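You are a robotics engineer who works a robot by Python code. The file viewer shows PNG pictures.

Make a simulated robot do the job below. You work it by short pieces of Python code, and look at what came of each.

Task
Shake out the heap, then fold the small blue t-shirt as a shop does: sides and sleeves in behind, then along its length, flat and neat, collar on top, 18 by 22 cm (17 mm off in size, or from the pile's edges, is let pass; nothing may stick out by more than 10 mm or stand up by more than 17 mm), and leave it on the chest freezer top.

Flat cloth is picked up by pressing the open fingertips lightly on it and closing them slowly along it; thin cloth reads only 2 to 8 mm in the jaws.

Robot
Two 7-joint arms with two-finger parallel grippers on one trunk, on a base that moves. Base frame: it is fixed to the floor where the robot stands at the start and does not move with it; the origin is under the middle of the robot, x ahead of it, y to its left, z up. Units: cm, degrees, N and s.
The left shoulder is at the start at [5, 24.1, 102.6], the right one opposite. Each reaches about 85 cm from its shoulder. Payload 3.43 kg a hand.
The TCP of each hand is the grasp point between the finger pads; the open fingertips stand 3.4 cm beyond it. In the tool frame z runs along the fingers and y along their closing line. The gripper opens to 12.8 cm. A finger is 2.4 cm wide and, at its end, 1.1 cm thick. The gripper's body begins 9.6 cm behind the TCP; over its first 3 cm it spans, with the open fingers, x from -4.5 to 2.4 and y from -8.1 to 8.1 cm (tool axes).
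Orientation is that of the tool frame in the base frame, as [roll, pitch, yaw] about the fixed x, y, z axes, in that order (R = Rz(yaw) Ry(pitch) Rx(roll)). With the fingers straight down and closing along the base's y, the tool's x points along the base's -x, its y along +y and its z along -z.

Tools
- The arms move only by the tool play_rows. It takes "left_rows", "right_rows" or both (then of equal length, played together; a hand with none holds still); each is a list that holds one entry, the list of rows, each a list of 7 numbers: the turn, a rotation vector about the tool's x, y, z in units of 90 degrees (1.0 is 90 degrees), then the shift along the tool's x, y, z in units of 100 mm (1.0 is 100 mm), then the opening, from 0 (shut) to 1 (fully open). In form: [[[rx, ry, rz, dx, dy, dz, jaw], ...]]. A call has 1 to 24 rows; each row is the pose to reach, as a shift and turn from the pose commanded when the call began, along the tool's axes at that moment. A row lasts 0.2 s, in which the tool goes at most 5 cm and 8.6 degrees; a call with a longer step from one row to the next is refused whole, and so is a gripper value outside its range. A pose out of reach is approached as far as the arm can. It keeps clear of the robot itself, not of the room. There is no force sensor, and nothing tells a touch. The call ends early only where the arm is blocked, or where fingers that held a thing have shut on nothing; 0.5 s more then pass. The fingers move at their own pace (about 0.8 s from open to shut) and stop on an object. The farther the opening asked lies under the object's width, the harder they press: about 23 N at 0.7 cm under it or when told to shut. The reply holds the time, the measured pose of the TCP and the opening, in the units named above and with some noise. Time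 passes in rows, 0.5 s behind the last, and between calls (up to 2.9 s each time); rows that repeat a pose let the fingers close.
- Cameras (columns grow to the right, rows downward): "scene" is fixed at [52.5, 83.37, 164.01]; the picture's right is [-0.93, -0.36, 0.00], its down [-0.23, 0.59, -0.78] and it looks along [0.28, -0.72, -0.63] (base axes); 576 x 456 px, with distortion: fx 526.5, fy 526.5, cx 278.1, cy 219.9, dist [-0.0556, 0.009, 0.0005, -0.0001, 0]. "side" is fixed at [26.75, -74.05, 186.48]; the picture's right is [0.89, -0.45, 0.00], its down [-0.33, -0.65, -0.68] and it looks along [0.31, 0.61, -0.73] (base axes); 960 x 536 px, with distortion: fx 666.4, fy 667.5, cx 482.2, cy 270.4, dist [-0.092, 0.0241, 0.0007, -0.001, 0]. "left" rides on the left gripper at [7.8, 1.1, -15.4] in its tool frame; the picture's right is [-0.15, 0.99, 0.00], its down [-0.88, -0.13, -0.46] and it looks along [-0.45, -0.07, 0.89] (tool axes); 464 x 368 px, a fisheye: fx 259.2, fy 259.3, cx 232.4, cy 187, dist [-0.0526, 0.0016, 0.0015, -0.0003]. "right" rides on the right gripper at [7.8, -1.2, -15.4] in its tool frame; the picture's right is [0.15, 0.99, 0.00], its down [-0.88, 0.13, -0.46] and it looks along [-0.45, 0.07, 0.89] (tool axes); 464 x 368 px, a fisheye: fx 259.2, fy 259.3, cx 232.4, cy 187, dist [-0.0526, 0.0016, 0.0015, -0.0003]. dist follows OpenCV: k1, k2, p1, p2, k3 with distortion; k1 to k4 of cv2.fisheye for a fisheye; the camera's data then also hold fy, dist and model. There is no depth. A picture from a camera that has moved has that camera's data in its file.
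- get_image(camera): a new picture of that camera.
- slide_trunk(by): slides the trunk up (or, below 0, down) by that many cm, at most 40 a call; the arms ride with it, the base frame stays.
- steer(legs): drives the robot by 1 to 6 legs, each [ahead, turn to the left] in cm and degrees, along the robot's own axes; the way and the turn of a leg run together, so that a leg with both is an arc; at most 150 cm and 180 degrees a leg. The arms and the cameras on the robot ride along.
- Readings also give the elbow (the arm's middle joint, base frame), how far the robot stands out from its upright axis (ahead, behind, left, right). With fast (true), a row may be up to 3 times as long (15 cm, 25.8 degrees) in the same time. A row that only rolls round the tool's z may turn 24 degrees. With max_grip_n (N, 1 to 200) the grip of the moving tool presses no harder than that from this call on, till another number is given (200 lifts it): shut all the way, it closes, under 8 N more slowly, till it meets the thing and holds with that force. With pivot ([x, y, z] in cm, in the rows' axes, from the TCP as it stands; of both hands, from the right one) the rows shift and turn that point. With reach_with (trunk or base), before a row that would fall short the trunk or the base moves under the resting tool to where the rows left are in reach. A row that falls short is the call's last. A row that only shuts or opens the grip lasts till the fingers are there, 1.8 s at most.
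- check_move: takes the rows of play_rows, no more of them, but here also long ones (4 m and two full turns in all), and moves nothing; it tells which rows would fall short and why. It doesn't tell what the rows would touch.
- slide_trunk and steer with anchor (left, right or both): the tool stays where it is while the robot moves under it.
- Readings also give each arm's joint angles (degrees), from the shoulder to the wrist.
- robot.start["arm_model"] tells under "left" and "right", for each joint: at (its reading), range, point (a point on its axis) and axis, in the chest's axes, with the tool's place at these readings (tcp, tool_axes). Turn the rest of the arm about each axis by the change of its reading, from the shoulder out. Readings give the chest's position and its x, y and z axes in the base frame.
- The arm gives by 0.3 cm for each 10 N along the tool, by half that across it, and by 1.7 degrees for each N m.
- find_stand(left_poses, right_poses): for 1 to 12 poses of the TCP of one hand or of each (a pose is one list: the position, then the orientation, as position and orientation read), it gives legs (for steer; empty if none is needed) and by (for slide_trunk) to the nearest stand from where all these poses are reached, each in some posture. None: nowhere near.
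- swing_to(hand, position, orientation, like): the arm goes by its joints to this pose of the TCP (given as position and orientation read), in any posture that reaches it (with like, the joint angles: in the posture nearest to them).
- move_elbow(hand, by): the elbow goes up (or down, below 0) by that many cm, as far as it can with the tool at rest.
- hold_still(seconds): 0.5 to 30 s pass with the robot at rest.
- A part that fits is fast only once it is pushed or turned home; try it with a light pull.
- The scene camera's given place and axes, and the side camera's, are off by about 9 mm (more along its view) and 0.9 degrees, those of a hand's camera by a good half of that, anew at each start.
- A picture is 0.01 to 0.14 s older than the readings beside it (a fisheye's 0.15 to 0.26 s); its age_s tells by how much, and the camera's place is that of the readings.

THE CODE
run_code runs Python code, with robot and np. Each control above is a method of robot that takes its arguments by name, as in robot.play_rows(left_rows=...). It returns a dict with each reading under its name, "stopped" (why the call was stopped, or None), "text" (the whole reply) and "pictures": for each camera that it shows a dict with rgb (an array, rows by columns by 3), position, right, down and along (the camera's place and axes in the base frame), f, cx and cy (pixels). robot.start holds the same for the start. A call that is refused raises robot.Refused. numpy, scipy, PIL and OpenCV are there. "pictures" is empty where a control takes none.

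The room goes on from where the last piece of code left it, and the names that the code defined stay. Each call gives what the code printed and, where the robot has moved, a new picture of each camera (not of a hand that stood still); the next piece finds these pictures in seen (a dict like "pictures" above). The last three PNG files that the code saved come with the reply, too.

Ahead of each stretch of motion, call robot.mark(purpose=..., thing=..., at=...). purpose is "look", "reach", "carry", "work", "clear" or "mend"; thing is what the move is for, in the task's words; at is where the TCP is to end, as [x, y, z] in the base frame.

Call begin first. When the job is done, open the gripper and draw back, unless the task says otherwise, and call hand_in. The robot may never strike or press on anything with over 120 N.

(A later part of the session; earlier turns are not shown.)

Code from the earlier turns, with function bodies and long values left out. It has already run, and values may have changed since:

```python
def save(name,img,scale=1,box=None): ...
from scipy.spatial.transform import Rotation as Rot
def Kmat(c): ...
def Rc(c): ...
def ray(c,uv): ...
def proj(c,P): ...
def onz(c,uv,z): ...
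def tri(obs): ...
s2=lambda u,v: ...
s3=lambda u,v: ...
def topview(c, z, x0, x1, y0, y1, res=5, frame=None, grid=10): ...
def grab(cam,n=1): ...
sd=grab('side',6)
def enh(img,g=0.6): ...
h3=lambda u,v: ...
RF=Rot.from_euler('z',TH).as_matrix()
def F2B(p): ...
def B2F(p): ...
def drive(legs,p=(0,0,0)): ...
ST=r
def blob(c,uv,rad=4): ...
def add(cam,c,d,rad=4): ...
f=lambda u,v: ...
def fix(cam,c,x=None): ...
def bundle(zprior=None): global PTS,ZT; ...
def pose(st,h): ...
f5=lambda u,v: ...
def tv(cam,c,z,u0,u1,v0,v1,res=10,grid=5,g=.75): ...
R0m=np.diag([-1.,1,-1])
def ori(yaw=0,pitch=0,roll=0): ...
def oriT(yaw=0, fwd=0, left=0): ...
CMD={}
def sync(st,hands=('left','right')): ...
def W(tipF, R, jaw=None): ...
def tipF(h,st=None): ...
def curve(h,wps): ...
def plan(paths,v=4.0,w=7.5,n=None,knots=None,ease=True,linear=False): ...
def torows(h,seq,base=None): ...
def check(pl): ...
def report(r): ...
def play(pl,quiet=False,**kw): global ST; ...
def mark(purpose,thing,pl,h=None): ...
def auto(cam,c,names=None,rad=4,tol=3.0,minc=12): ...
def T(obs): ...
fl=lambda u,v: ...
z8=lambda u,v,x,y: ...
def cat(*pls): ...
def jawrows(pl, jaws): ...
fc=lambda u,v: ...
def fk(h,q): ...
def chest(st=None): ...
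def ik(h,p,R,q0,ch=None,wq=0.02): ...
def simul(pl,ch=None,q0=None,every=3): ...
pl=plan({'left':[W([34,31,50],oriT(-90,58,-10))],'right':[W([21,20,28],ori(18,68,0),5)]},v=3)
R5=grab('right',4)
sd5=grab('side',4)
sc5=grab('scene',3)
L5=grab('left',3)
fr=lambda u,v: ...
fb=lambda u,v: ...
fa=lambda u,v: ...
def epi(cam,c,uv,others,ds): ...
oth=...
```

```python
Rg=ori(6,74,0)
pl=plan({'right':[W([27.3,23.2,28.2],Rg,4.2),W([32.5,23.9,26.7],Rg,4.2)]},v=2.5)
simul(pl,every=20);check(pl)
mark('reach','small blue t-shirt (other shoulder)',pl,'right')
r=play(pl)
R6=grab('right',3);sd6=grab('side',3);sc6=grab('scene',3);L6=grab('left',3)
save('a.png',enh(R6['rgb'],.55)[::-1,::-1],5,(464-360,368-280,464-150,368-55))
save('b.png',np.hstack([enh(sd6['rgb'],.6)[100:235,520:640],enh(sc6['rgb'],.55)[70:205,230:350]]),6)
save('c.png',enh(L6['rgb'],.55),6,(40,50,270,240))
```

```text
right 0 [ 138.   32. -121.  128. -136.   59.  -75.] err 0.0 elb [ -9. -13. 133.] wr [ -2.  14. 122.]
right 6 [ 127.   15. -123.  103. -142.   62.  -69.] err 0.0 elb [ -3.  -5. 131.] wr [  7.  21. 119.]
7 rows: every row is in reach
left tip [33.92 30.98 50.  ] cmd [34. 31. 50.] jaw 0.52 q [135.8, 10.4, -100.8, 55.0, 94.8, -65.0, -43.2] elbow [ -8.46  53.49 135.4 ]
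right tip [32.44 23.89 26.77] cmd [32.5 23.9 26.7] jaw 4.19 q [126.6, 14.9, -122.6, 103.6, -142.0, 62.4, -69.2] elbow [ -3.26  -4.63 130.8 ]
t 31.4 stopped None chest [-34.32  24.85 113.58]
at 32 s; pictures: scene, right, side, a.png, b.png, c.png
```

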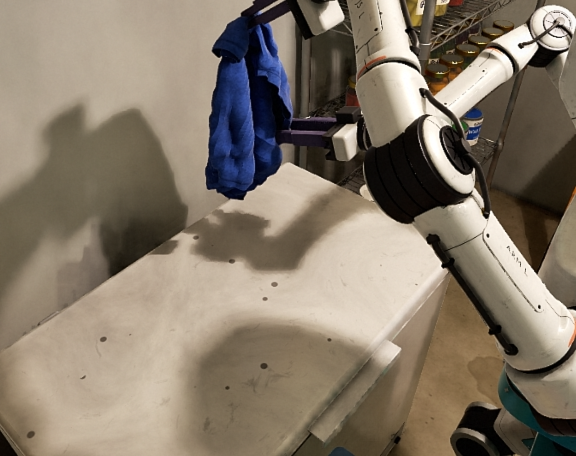

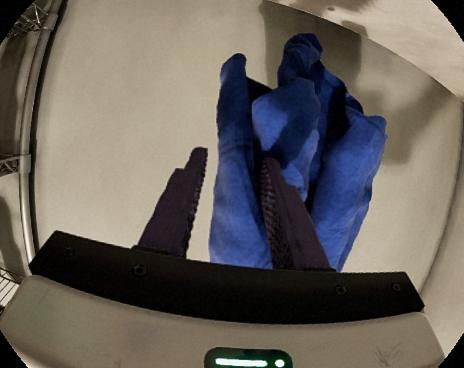

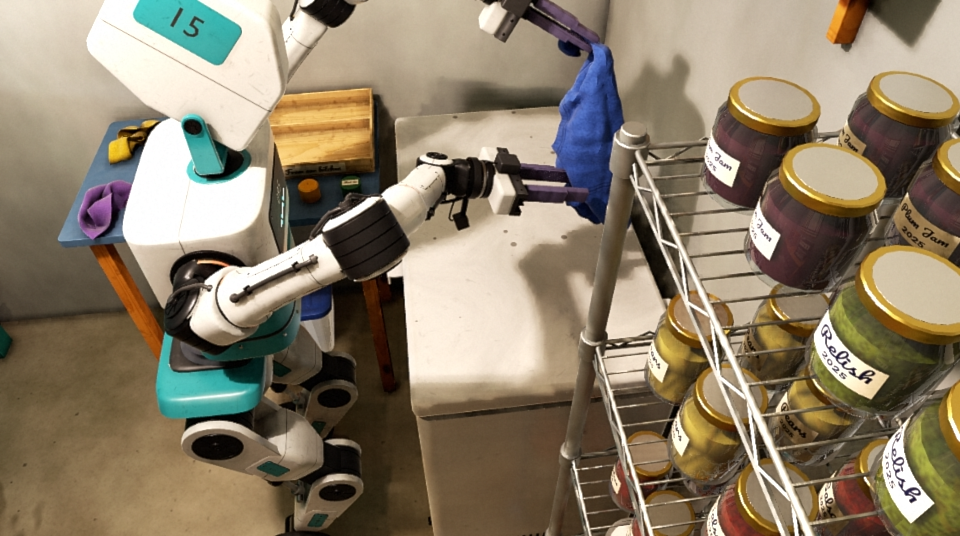

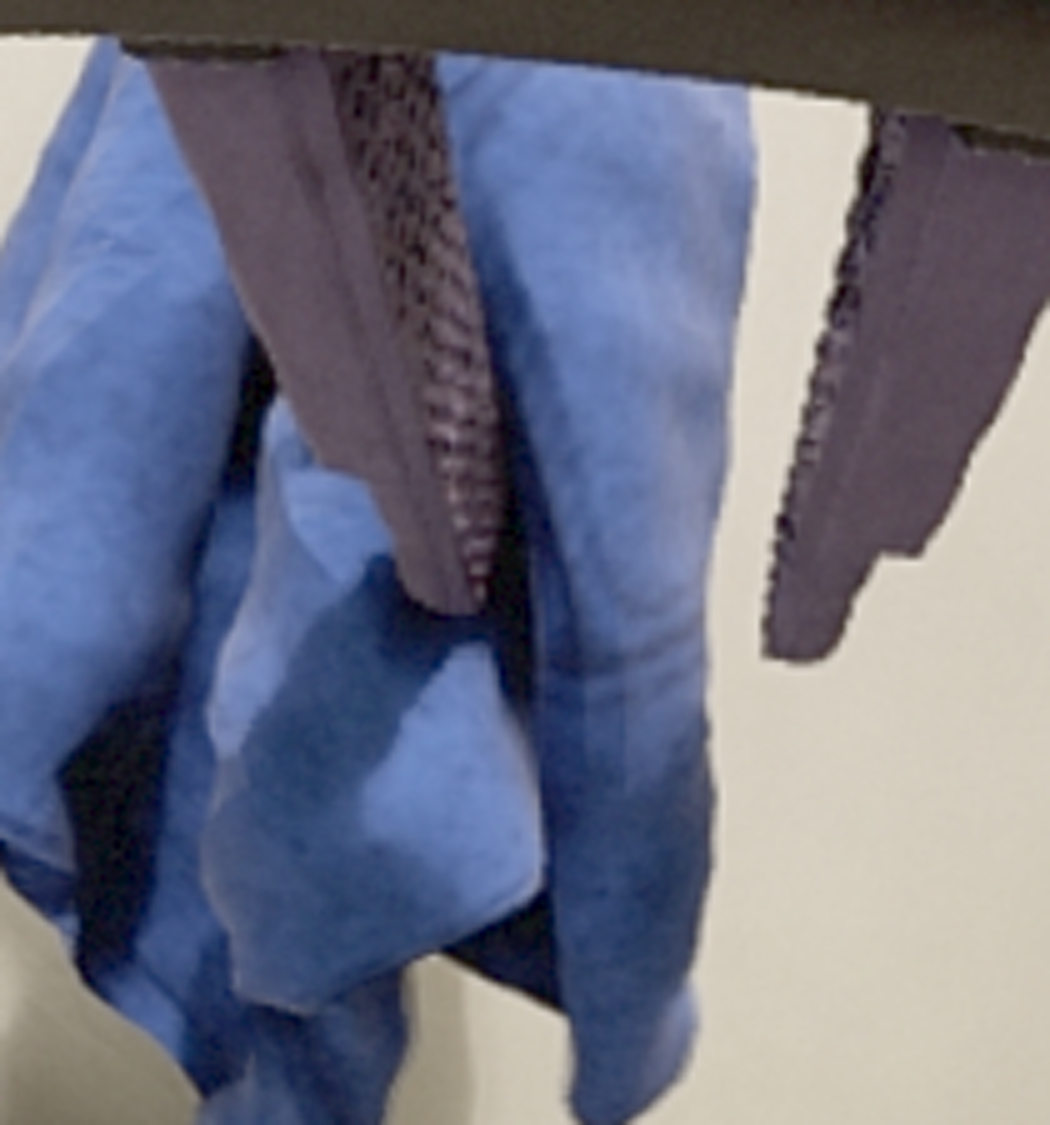

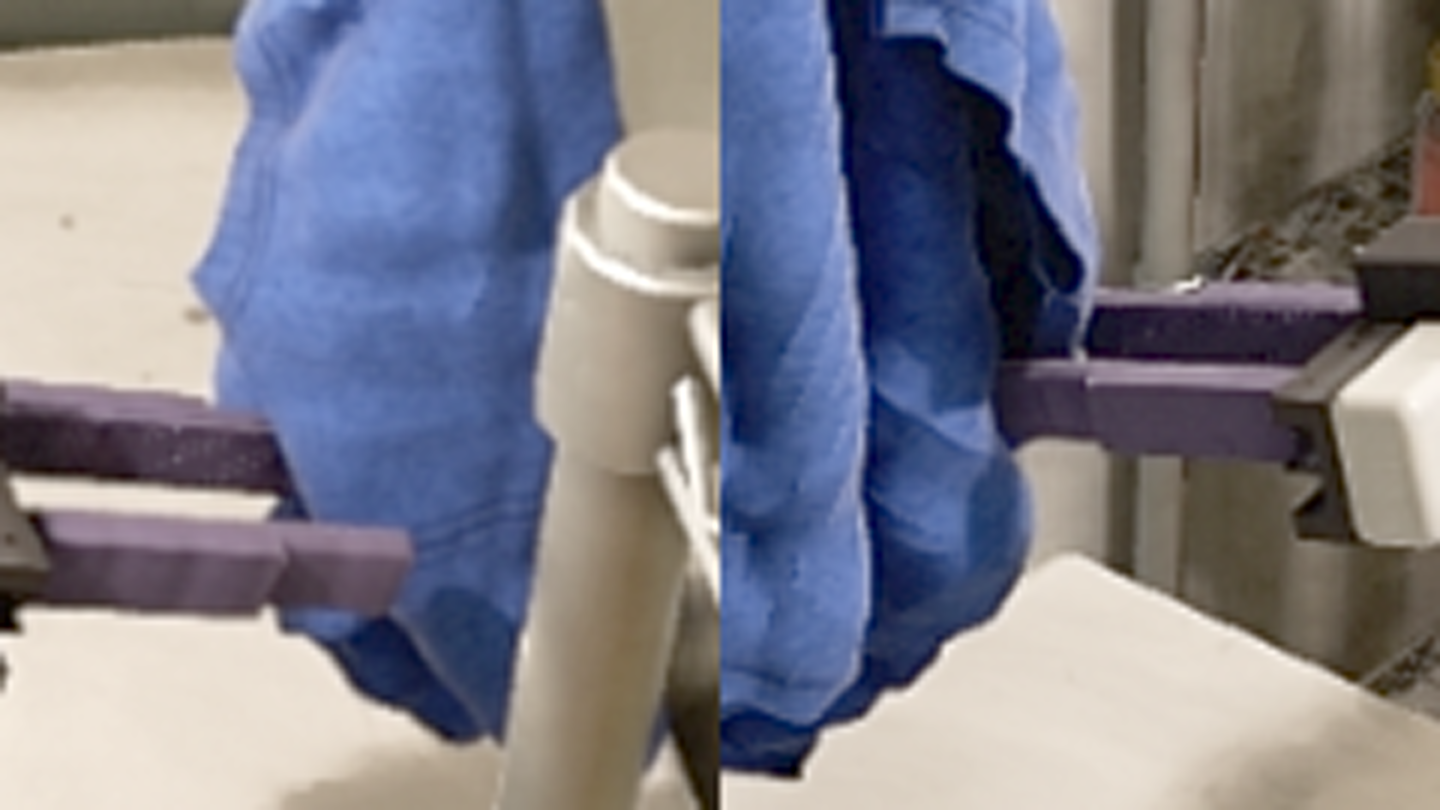

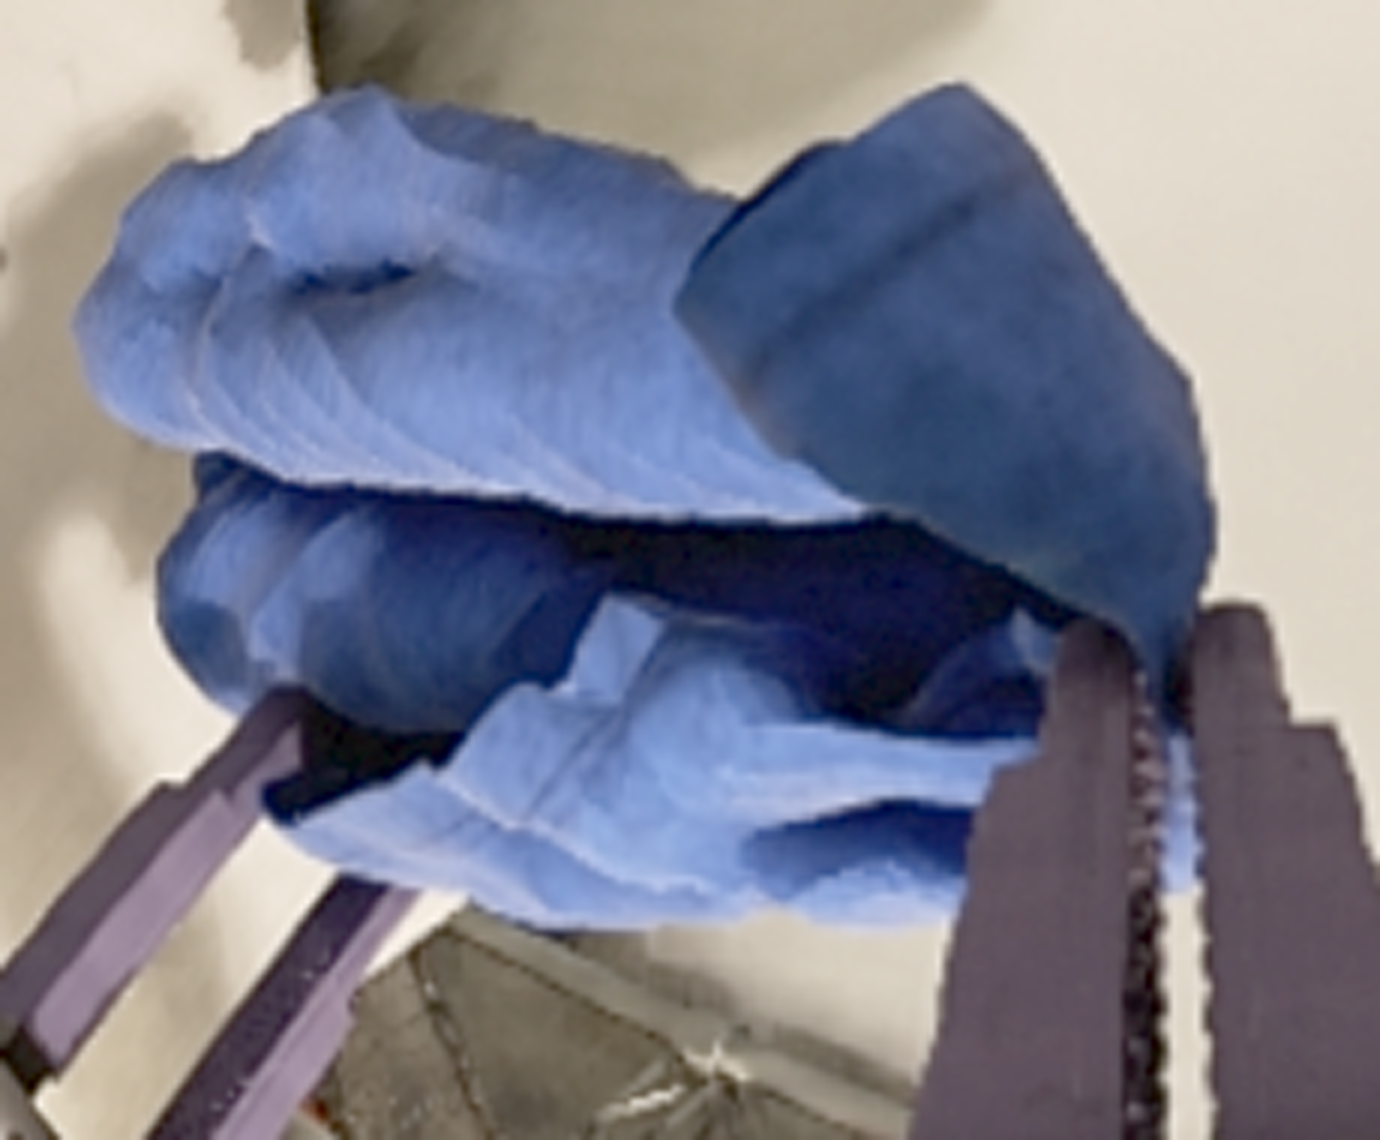

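```python
# wall corner: intersect the planes through two pictures of the vertical corner line
def vline(obs):
    A=[];b=[]
    for k,c,uvs in obs:
        cf=fix(k,c)
        for d in ray(cf,uvs):
            n=np.array([-d[1],d[0]]);n/=np.linalg.norm(n);A.append(n);b.append(n@cf['position'][:2])
    p=np.linalg.lstsq(np.array(A),np.array(b),rcond=None)[0]; return B2F([*p,0])
print('corner',vline([('side',sd,[(609,2),(597,110)]),('right',R5,[(400,116),(392,220)])]))
def oriL(yaw,fwd,lean):
    # lean about the closing line first (in the cloth's plane), then pitch forward
    return RF@Rot.from_euler('y',-fwd,degrees=True).as_matrix()@Rot.from_euler('x',lean,degrees=True).as_matrix()@Rot.from_euler('z',yaw,degrees=True).as_matrix()@R0m
pl=plan({'left':[W([32,35.4,51],oriL(-90,62,-12),0),W([30,38.3,47],oriL(-90,66,-14))],
         'right':[W([32,18.6,34.5],oriL(42,72,3),0),W([30,13.7,47],oriL(80,68,3))]},v=4)
o=simul(pl,every=4)
sv=dict(CMD)
for h in pl: CMD[h]=pl[h][-1]
p2=plan({'left':[W([49,38.3,43],oriL(-90,80,-14)),W([26,38.3,19],oriL(-90,60,-14)),W([4,38.3,1.5],oriL(-90,40,-14))],
         'right':[W([49,13.7,43],oriL(80,80,3)),W([26,13.7,19],oriL(80,60,3)),W([4,13.7,1.5],oriL(80,40,3))]},v=4)
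CMD.update(sv)
o2=simul(p2,q0={h:o[h][-1][0] for h in o},every=3)
```

```text
corner [ 64.18 111.89   0.  ]
left 0 [ 136.   11. -101.   55.   95.  -65.  -44.] err 0.0 elb [ -9.  54. 135.] wr [ 11.  36. 149.]
left 4 [ 137.   20. -100.   66.   94.  -62.  -47.] err 0.0 elb [-10.  59. 135.] wr [  9.  40. 149.]
left 8 [ 138.   30. -101.   78.   90.  -58.  -44.] err 0.0 elb [-12.  63. 134.] wr [  7.  43. 146.]
left 11 [ 137.   36. -103.   88.   85.  -54.  -38.] err 0.0 elb [-13.  66. 133.] wr [  6.  45. 142.]
right 0 [ 128.   15. -124.  104. -141.   62.  -73.] err 0.0 elb [ -4.  -5. 131.] wr [  7.  21. 119.]
right 4 [ 141.   16. -130.  104. -129.   54. -104.] err 0.0 elb [ -8.  -5. 136.] wr [  6.  18. 125.]
right 8 [ 154.   19. -134.  100. -107.   45. -152.] err 0.0 elb [-14.  -7. 140.] wr [  6.  15. 135.]
right 11 [ 167.   13. -146.   99.  -96.   34. -171.] err 3.0 elb [-20.  -5. 143.] wr [  4.  13. 139.]
left 0 [ 136.   34. -103.   86.   83.  -51.  -39.] err 0.0 elb [-12.  66. 132.] wr [  8.  45. 142.]
left 3 [ 123.   24. -105.   64.   76.  -34.  -45.] err 0.0 elb [ -6.  61. 129.] wr [ 18.  45. 137.]
left 6 [ 115.   26. -106.   68.   59.  -29.  -32.] err 0.1 elb [ -4.  62. 125.] wr [ 20.  45. 129.]
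left 9 [ 114.   38. -105.   95.   47.  -41.  -16.] err 0.0 elb [ -7.  68. 123.] wr [ 13.  45. 123.]
left 12 [ 112.   46. -107.  116.   43.  -50.   -7.] err 0.0 elb [ -9.  71. 121.] wr [  5.  45. 118.]
left 15 [ 107.   52. -110.  133.   38.  -58.    2.] err 0.0 elb [-11.  73. 119.] wr [ -2.  45. 113.]
left 18 [ 101.   53. -114.  143.   34.  -64.    9.] err 1.3 elb [-11.  73. 116.] wr [ -8.  45. 109.]
left 20 [  96.   51. -117.  143.   34.  -64.   11.] err 3.7 elb [-10.  73. 115.] wr [ -9.  44. 106.]
right 0 [ 164.   13. -146.   96.  -98.   34. -171.] err 2.7 elb [-18.  -5. 142.] wr [  6.  13. 138.]
right 3 [ 144.    9. -146.   72. -109.   28. -171.] err 1.4 elb [ -9.  -2. 138.] wr [ 17.  12. 135.]
right 6 [ 136.   10. -145.   72. -121.   28. -162.] err 0.1 elb [ -6.  -2. 135.] wr [ 20.  12. 129.]
right 9 [ 141.   17. -143.   98. -130.   39. -149.] err 0.0 elb [ -8.  -6. 136.] wr [ 12.  12. 123.]
right 12 [ 143.   20. -143.  117. -133.   48. -140.] err 0.0 elb [ -9.  -8. 136.] wr [  4.  12. 118.]
right 15 [ 140.   21. -142.  133. -135.   56. -130.] err 0.0 elb [ -8.  -8. 135.] wr [ -3.  12. 114.]
right 18 [ 132.   16. -139.  143. -136.   64. -120.] err 0.8 elb [ -5.  -6. 132.] wr [ -9.  13. 109.]
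right 20 [ 125.   10. -137.  143. -133.   67. -115.] err 2.7 elb [ -2.  -2. 130.] wr [-11.  15. 107.]
at 32 s; pictures: none, as the robot has not moved
```

```python
pl={'right':[CMD['right']]}; jawrows(pl,[3,1.8,0,0]); pl['right']=pl['right'][1:]
mark('reach','small blue t-shirt (other shoulder)',pl)
r=play(pl)
if r['right_gripper_width']>0.12:
    pl=plan({'left':[W([32,35.4,50],oriL(-90,62,-12),0),W([31,38.2,45],oriL(-90,66,-14))],
         'right':[W([32,18.8,33.5],oriL(36,72,3),0),W([31,13.8,45],oriL(68,72,5))]},v=4)
    o=simul(pl,every=20); rr=check(pl)
    if 'every row' in rr['text']:
        mark('work','shake out the small blue t-shirt',pl,'right'); r=play(pl)
```

```text
left tip [33.93 30.99 49.99] cmd [34. 31. 50.] jaw 0.52 q [135.8, 10.4, -100.8, 55.0, 94.8, -65.0, -43.2] elbow [ -8.5   53.59 135.4 ]
right tip [32.46 23.88 26.74] cmd [32.5 23.9 26.7] jaw 0.25 q [126.6, 15.0, -122.7, 103.6, -142.0, 62.4, -69.1] elbow [ -3.26  -4.63 130.8 ]
t 34.4 stopped None chest [-34.31  24.85 113.58]
left 0 [ 136.   12. -101.   57.   95.  -65.  -44.] err 0.0 elb [ -9.  54. 135.] wr [ 11.  36. 149.]
left 9 [ 136.   36. -104.   90.   82.  -52.  -37.] err 0.0 elb [-12.  66. 132.] wr [  7.  45. 140.]
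right 0 [ 128.   15. -124.  104. -140.   62.  -73.] err 0.0 elb [ -4.  -5. 131.] wr [  7.  21. 119.]
right 9 [ 158.   24. -134.   98. -103.   42. -166.] err 0.0 elb [-16. -10. 140.] wr [  5.  11. 138.]
10 rows: every row is in reach
left tip [30.94 38.22 44.95] cmd [31.  38.2 45. ] jaw 0.52 q [136.4, 36.0, -105.0, 89.9, 82.9, -51.0, -36.4] elbow [-12.21  66.38 132.2 ]
right tip [31.   13.75 45.04] cmd [31.  13.8 45. ] jaw 0.25 q [150.9, 28.6, -124.2, 97.5, -107.2, 50.1, -169.8] elbow [-13.41 -11.98 137.5 ]
t 36.8 stopped None chest [-34.3   24.85 113.59]
at 37 s; pictures: scene, right, left, side
```

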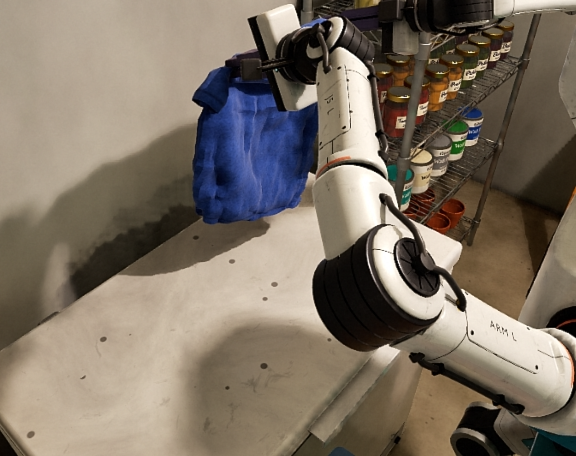

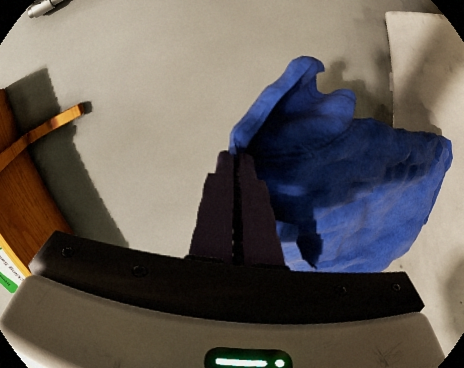

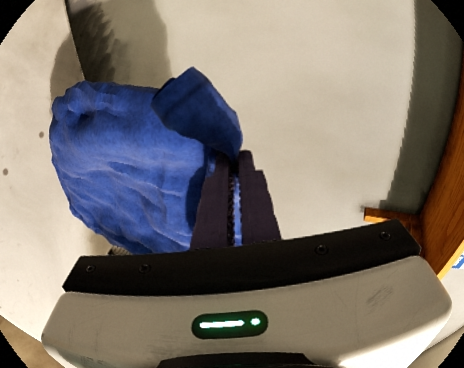

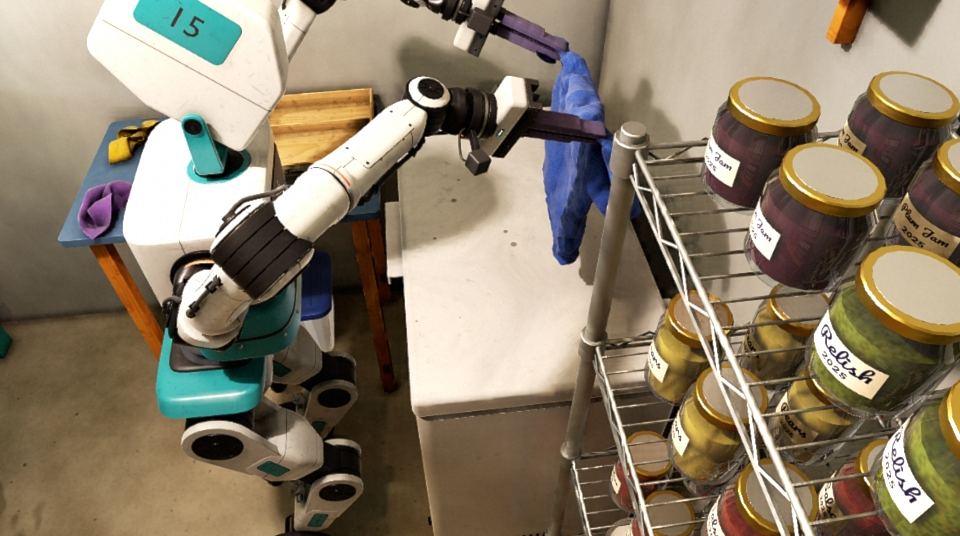

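```python
R7=grab('right',3);sd7=grab('side',4);sc7=grab('scene',4);L7=grab('left',3)
save('a.png',enh(sc7['rgb'],.55),5,(180,0,400,235))
save('b.png',enh(sd7['rgb'],.6),5,(510,30,660,275))
save('c.png',np.hstack([enh(L7['rgb'],.55)[40:280,40:260],enh(R7['rgb'],.55)[40:280,215:464]]),3.2)
print('hem R corner',*T([('right',R7,(450,140)),('side',sd7,(565,263))]))
print('hem L corner',*T([('left',L7,(54,100)),('scene',sc7,(205,222))]))
print(onz(fix('scene',sc7),[(205,222)],ZT+8))
```

```text
hem R corner [30.51 21.89  8.82] [0.29, 0.29]
hem L corner [33.4  45.25 16.24] [0.07, 0.07]
[[96.36 10.   92.8 ]]
at 38 s; pictures: a.png, b.png, c.png
```

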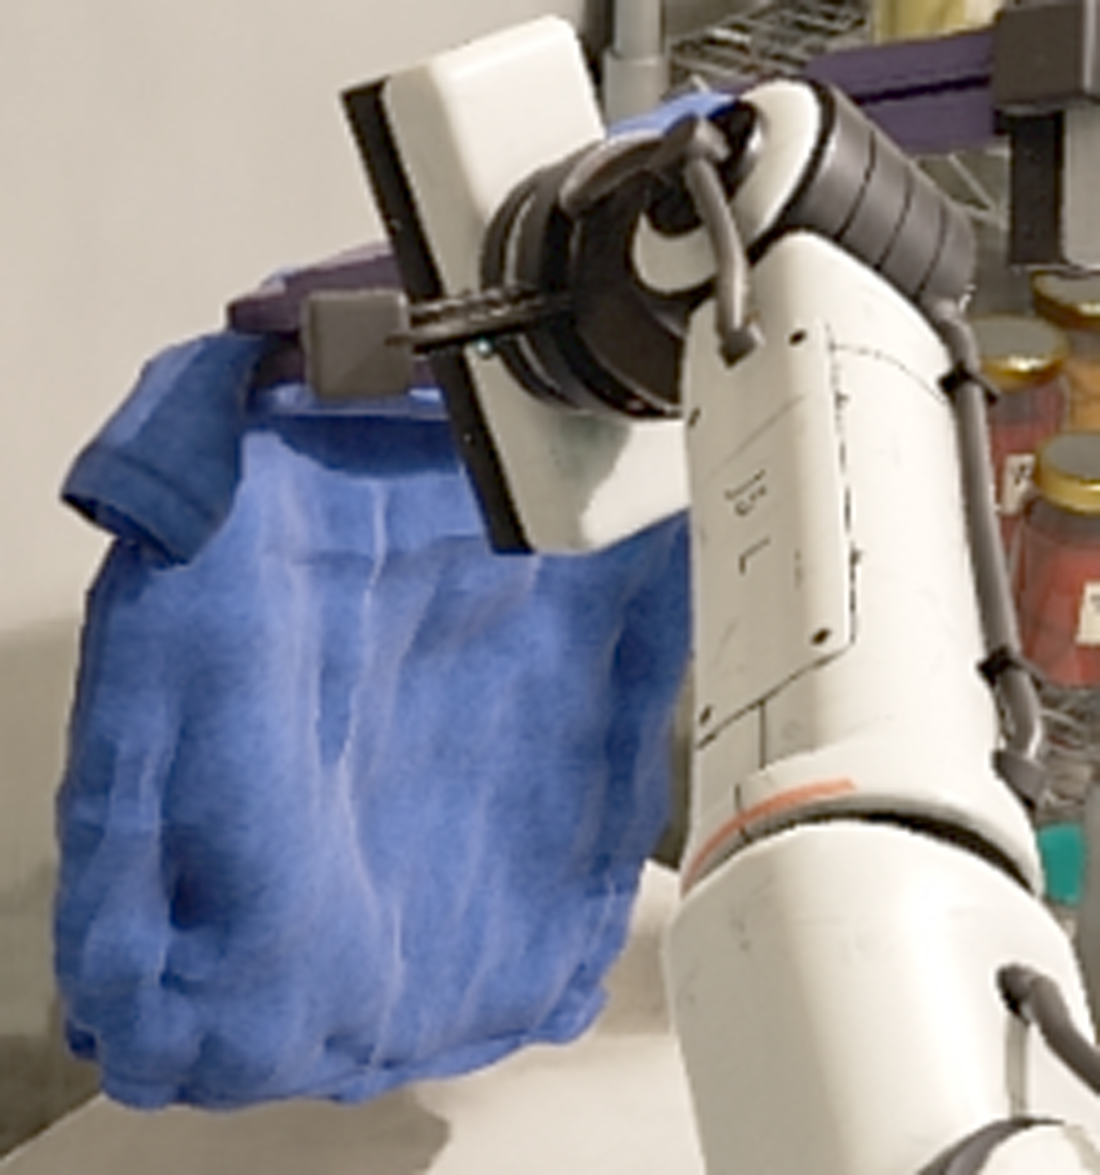

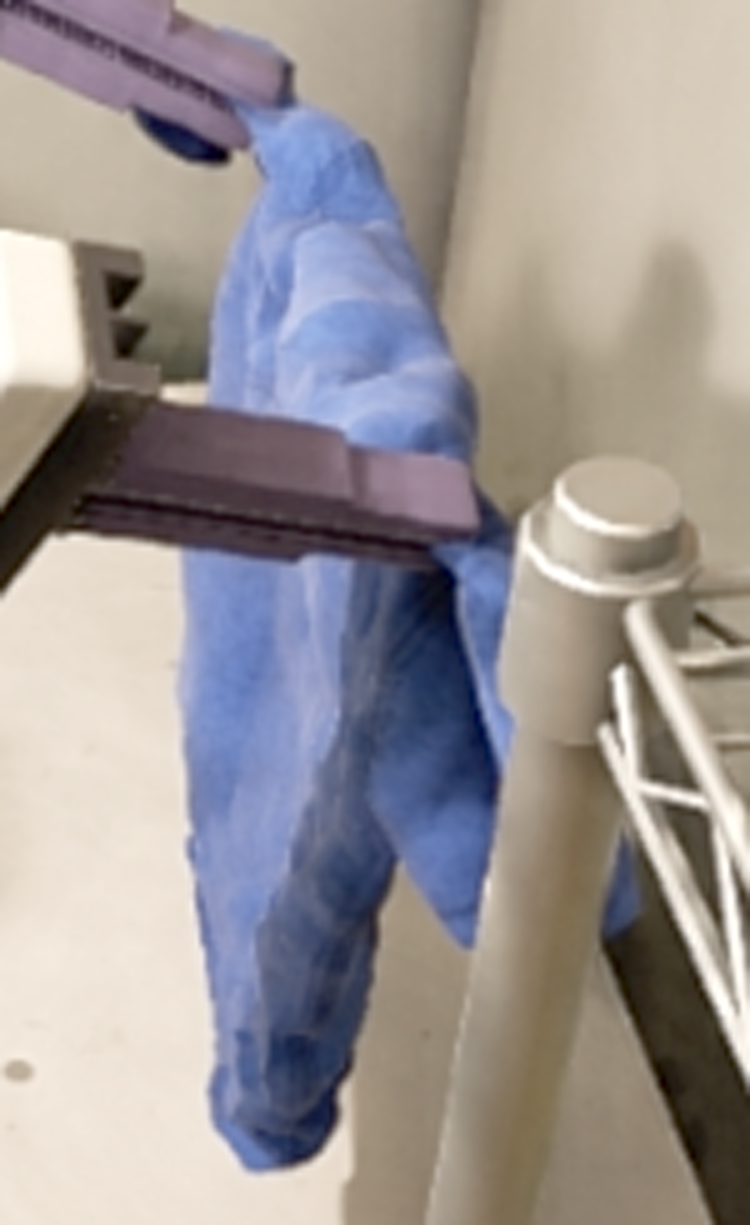

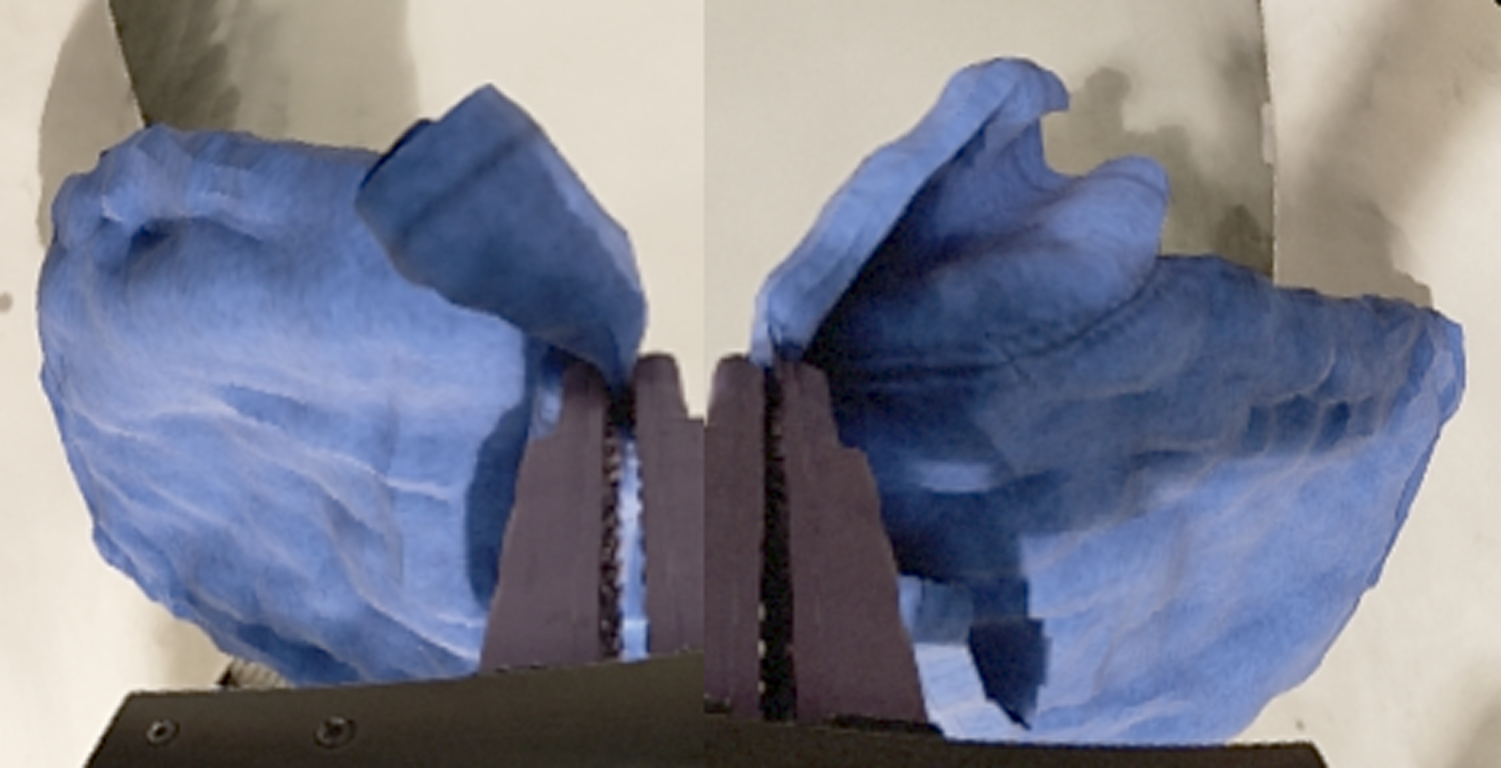

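```python
robot.mark(purpose='work',thing='shake out the small blue t-shirt',at=[round(float(x),1) for x in CMD['right'][0]+[0,0,7]])
z0=ST['chest position'][2]
r=robot.slide_trunk(by=7); ST=r
for h in CMD: CMD[h]=(CMD[h][0]+[0,0,r['chest position'][2]-z0],CMD[h][1],CMD[h][2])
report(r)
RL=oriL(-90,66,-6);RR=oriL(66,72,10)
def both(u,z,vc=26,RL=RL,RR=RR,dz=5.5,du=0,w=24.4):
    return W([u+du,vc+w/2,z-dz],RL),W([u,vc-w/2,z],RR)
seq=[(31,50),(31,50),(34,41),(34,41),(30,51),(30,51),(34,41),(34,41),(30,51),(30,51),(34,41),(34,41),(32,47),(32,47)]
wp=[both(*s) for s in seq]
pl=plan({'left':[w[0] for w in wp],'right':[w[1] for w in wp]},knots=np.arange(1,len(seq)+1),linear=True)
rr=check(pl)
if 'every row' in rr['text']: r=play(pl,fast=True)
```

```text
left tip [30.96 38.15 51.95] cmd [31.   38.2  51.97] jaw 0.52 q [137.0, 35.7, -105.8, 89.7, 83.4, -50.6, -36.4] elbow [-12.36  66.22 139.4 ]
right tip [30.99 13.74 51.91] cmd [31.   13.8  51.97] jaw 0.25 q [151.1, 28.5, -124.5, 97.7, -107.2, 50.0, -169.4] elbow [-13.53 -11.91 144.6 ]
t 39.9 stopped None chest [-34.28  24.85 120.56]
14 rows: every row is in reach
left tip [31.89 38.12 41.58] cmd [32.  38.2 41.5] jaw 0.52 q [132.4, 33.5, -113.6, 101.2, 61.6, -52.6, -11.6] elbow [-10.27  65.36 138.1 ]
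right tip [31.92 13.77 47.08] cmd [32.  13.8 47. ] jaw 0.25 q [147.2, 32.9, -127.4, 103.4, -117.6, 43.0, -160.9] elbow [-12.37 -14.05 142.6 ]
t 43.5 stopped None chest [-34.3   24.84 120.64]
at 44 s; pictures: scene, right, left, side
```

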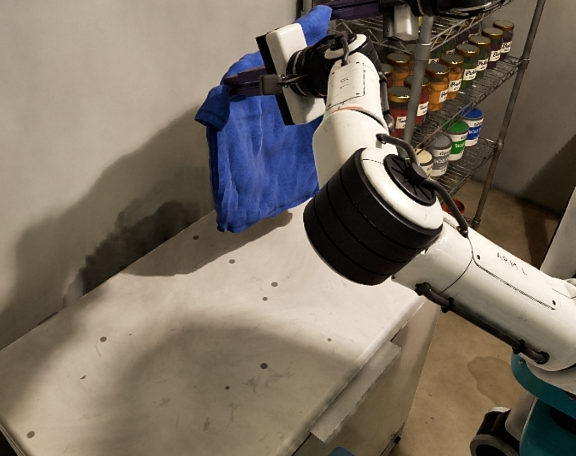

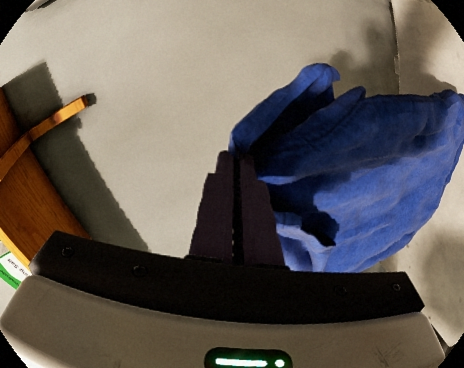

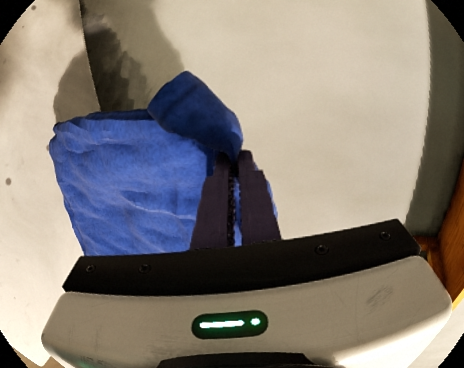

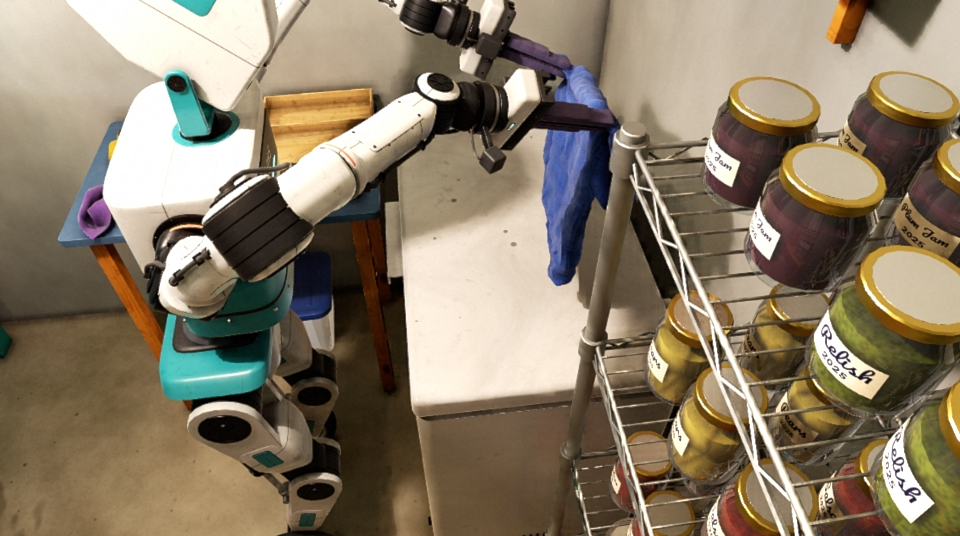

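```python
R8=grab('right',2);sd8=grab('side',3);sc8=grab('scene',3);L8=grab('left',2)
def planeview(cam,c,u,v0,v1,z0,z1,res=12,g=.6):
    cf=fix(cam,c);cf['rgb']=enh(c['rgb'],g)
    return topview(cf,0,z0,z1,v0,v1,res,lambda P:F2B(np.c_[np.full(len(P),u),P[:,1],P[:,0]+ZT]),5)
save('a.png',np.hstack([planeview(k,c,31,0,52,0,52,9) for k,c in(('left',L8),('scene',sc8),('right',R8))]))
print('hem R corner',*T([('right',R8,(461,94)),('side',sd8,(558,285))]))
print('hem L corner',*T([('left',L8,(54,125)),('scene',sc8,(220,232))]))
save('b.png',enh(R8['rgb'],.5),5,(215,50,464,280))
save('c.png',enh(sc8['rgb'],.55),5,(180,0,400,240))
```

```text
hem R corner [28.45 14.98 11.29] [0.87, 0.87]
hem L corner [31.77 43.38 13.48] [0.01, 0.01]
at 45 s; pictures: a.png, b.png, c.png
```

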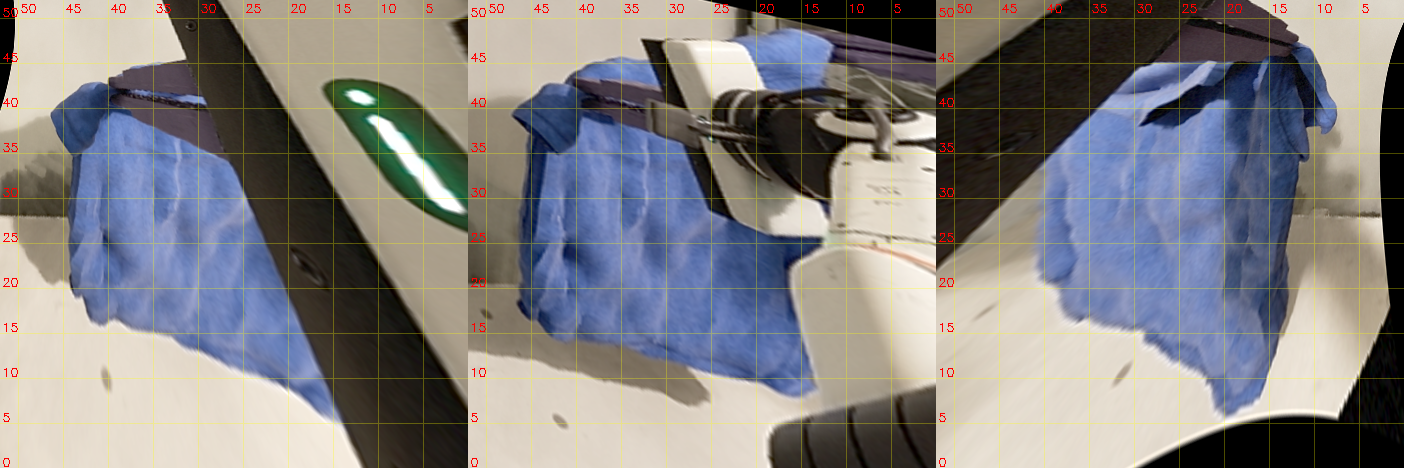

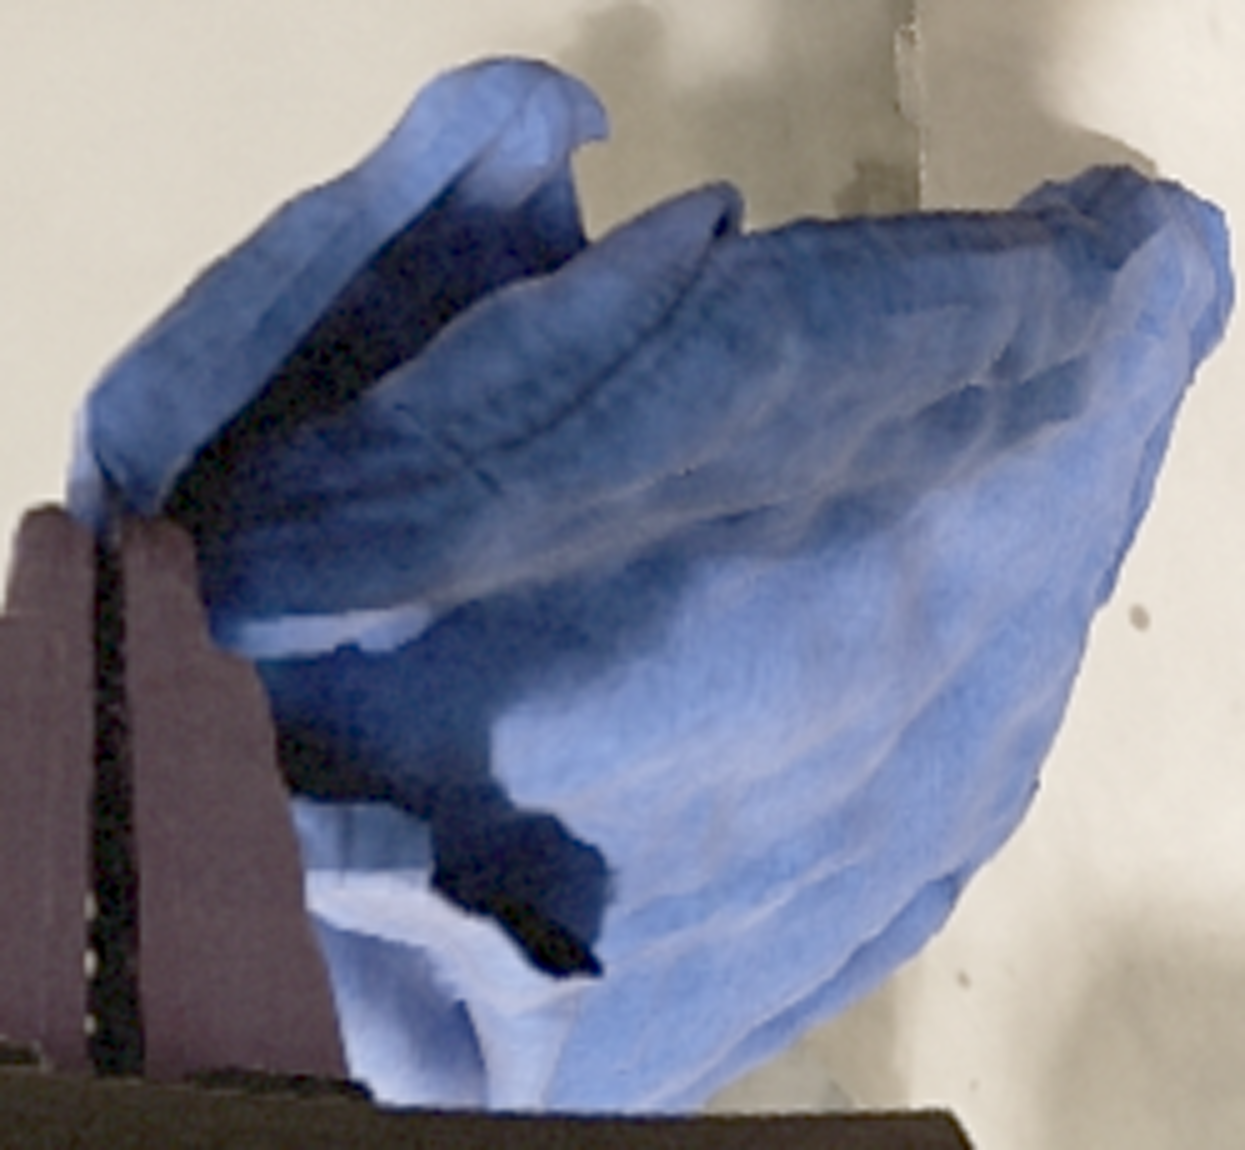

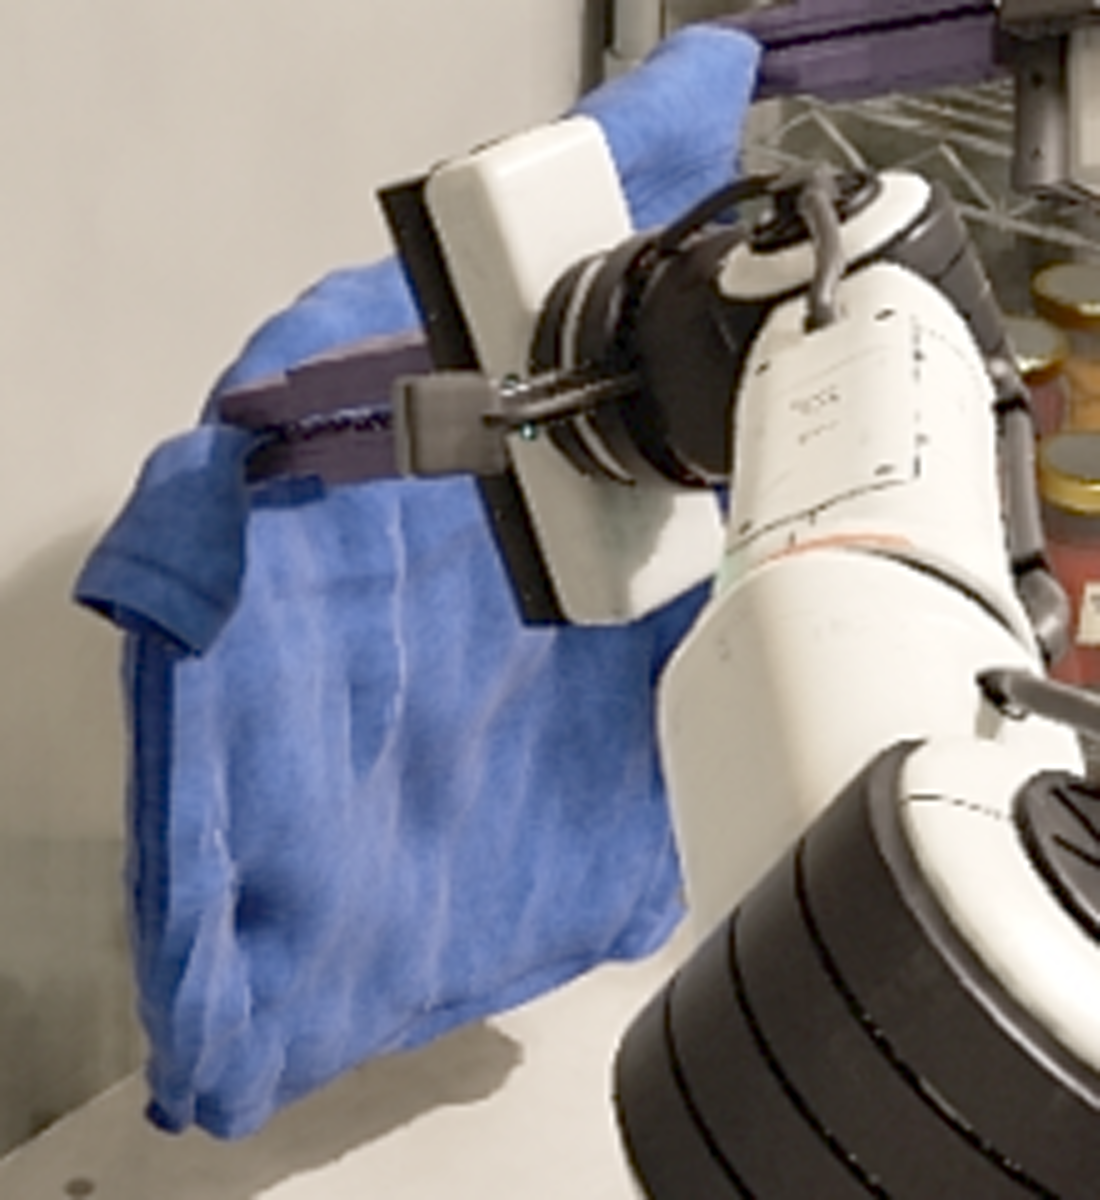

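```python
def catpt(s,L,mu=.6):
    l=L-s;a=max(mu*s,1e-3); return s+a*np.arcsinh(l/a),np.hypot(l,a)-a
WL=[];WR=[]
vc=24.5;w=24.0
def addwp(uR,zR,uL,zL,p,yawR,lean=(-8,8)):
    WR.append(W([uR,vc-w/2,zR],oriL(yawR,p,lean[1])));WL.append(W([uL,vc+w/2,zL],oriL(-90,p-4,lean[0])))
    print('%.1f %.1f  %.1f %.1f d=%.1f'%(uR,zR,uL,zL,np.linalg.norm([uR-uL,zR-zL,w])))
addwp(44,43,44,36.5,76,68)
addwp(50.5,38,50.5,31,78,70)
for s,H,p,y in((2,49.5,74,72),(8,47,66,76),(15,45,58,80),(21,43.3,50,84)):
    xr,zr=catpt(s,36);xl,zl=catpt(s,29); addwp(H-xr,zr,H-xl,max(zl,0)+.5,p,y)
addwp(7.5,6.2,14,4,44,86)
pl=plan({'left':WL,'right':WR},v=3.6)
o=simul(pl,every=4);rr=check(pl)
```

```text
44.0 43.0  44.0 36.5 d=24.9
50.5 38.0  50.5 31.0 d=25.0
42.7 32.8  42.9 26.3 d=24.9
27.2 23.6  28.5 17.2 d=24.9
15.7 13.8  19.0 8.1 d=24.9
9.6 7.0  14.8 2.8 d=24.9
7.5 6.2  14.0 4.0 d=25.0
left 0 [ 130.   32. -114.   98.   59.  -51.  -11.] err 0.0 elb [ -9.  65. 138.] wr [  9.  41. 136.]
left 4 [ 112.   20. -115.   70.   44.  -34.   -8.] err 0.0 elb [ -2.  59. 131.] wr [ 21.  40. 128.]
left 8 [ 105.   24. -114.   80.   30.  -39.    2.] err 0.0 elb [ -2.  61. 127.] wr [ 19.  40. 121.]
left 12 [ 104.   34. -115.  108.   24.  -55.   11.] err 0.0 elb [ -5.  66. 126.] wr [  8.  40. 116.]
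left 16 [  97.   37. -119.  124.   17.  -66.   19.] err 0.0 elb [ -5.  67. 123.] wr [ -1.  40. 110.]
left 20 [  92.   37. -122.  128.   22.  -66.   20.] err 0.0 elb [ -5.  67. 120.] wr [ -4.  40. 107.]
left 21 [  95.   38. -120.  128.   31.  -64.   17.] err 0.0 elb [ -5.  67. 122.] wr [ -3.  40. 109.]
right 0 [ 145.   32. -128.  100. -119.   42. -161.] err 0.0 elb [-11. -14. 142.] wr [  8.   9. 139.]
right 4 [ 126.   22. -129.   74. -133.   30. -159.] err 0.0 elb [ -4.  -9. 137.] wr [ 20.   9. 133.]
right 8 [ 120.   28. -127.   87. -149.   38. -150.] err 0.0 elb [ -3. -11. 134.] wr [ 18.   9. 125.]
right 12 [ 123.   37. -129.  117. -154.   54. -144.] err 0.0 elb [ -6. -16. 134.] wr [  6.   9. 121.]
right 16 [ 118.   39. -134.  137. -161.   70. -137.] err 0.0 elb [ -5. -17. 131.] wr [ -4.   9. 115.]
right 20 [ 113.   24. -146.  143. -163.   74. -123.] err 1.0 elb [ -1. -10. 130.] wr [-10.   9. 109.]
right 21 [ 115.   24. -145.  143. -158.   70. -125.] err 1.4 elb [ -1. -10. 131.] wr [-10.   9. 110.]
22 rows: right hand would fall short: row 20, 21, 22 (row 20: joint 3, 4, 5 at its end (1 is at the shoulder); short by 1.4 cm and 1.0 degrees; the last pose is in reach with the trunk moved by -25.0 cm; with reach_with the robot looks for a place from which the rows are in reach)
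at 45 s; pictures: scene, side
```

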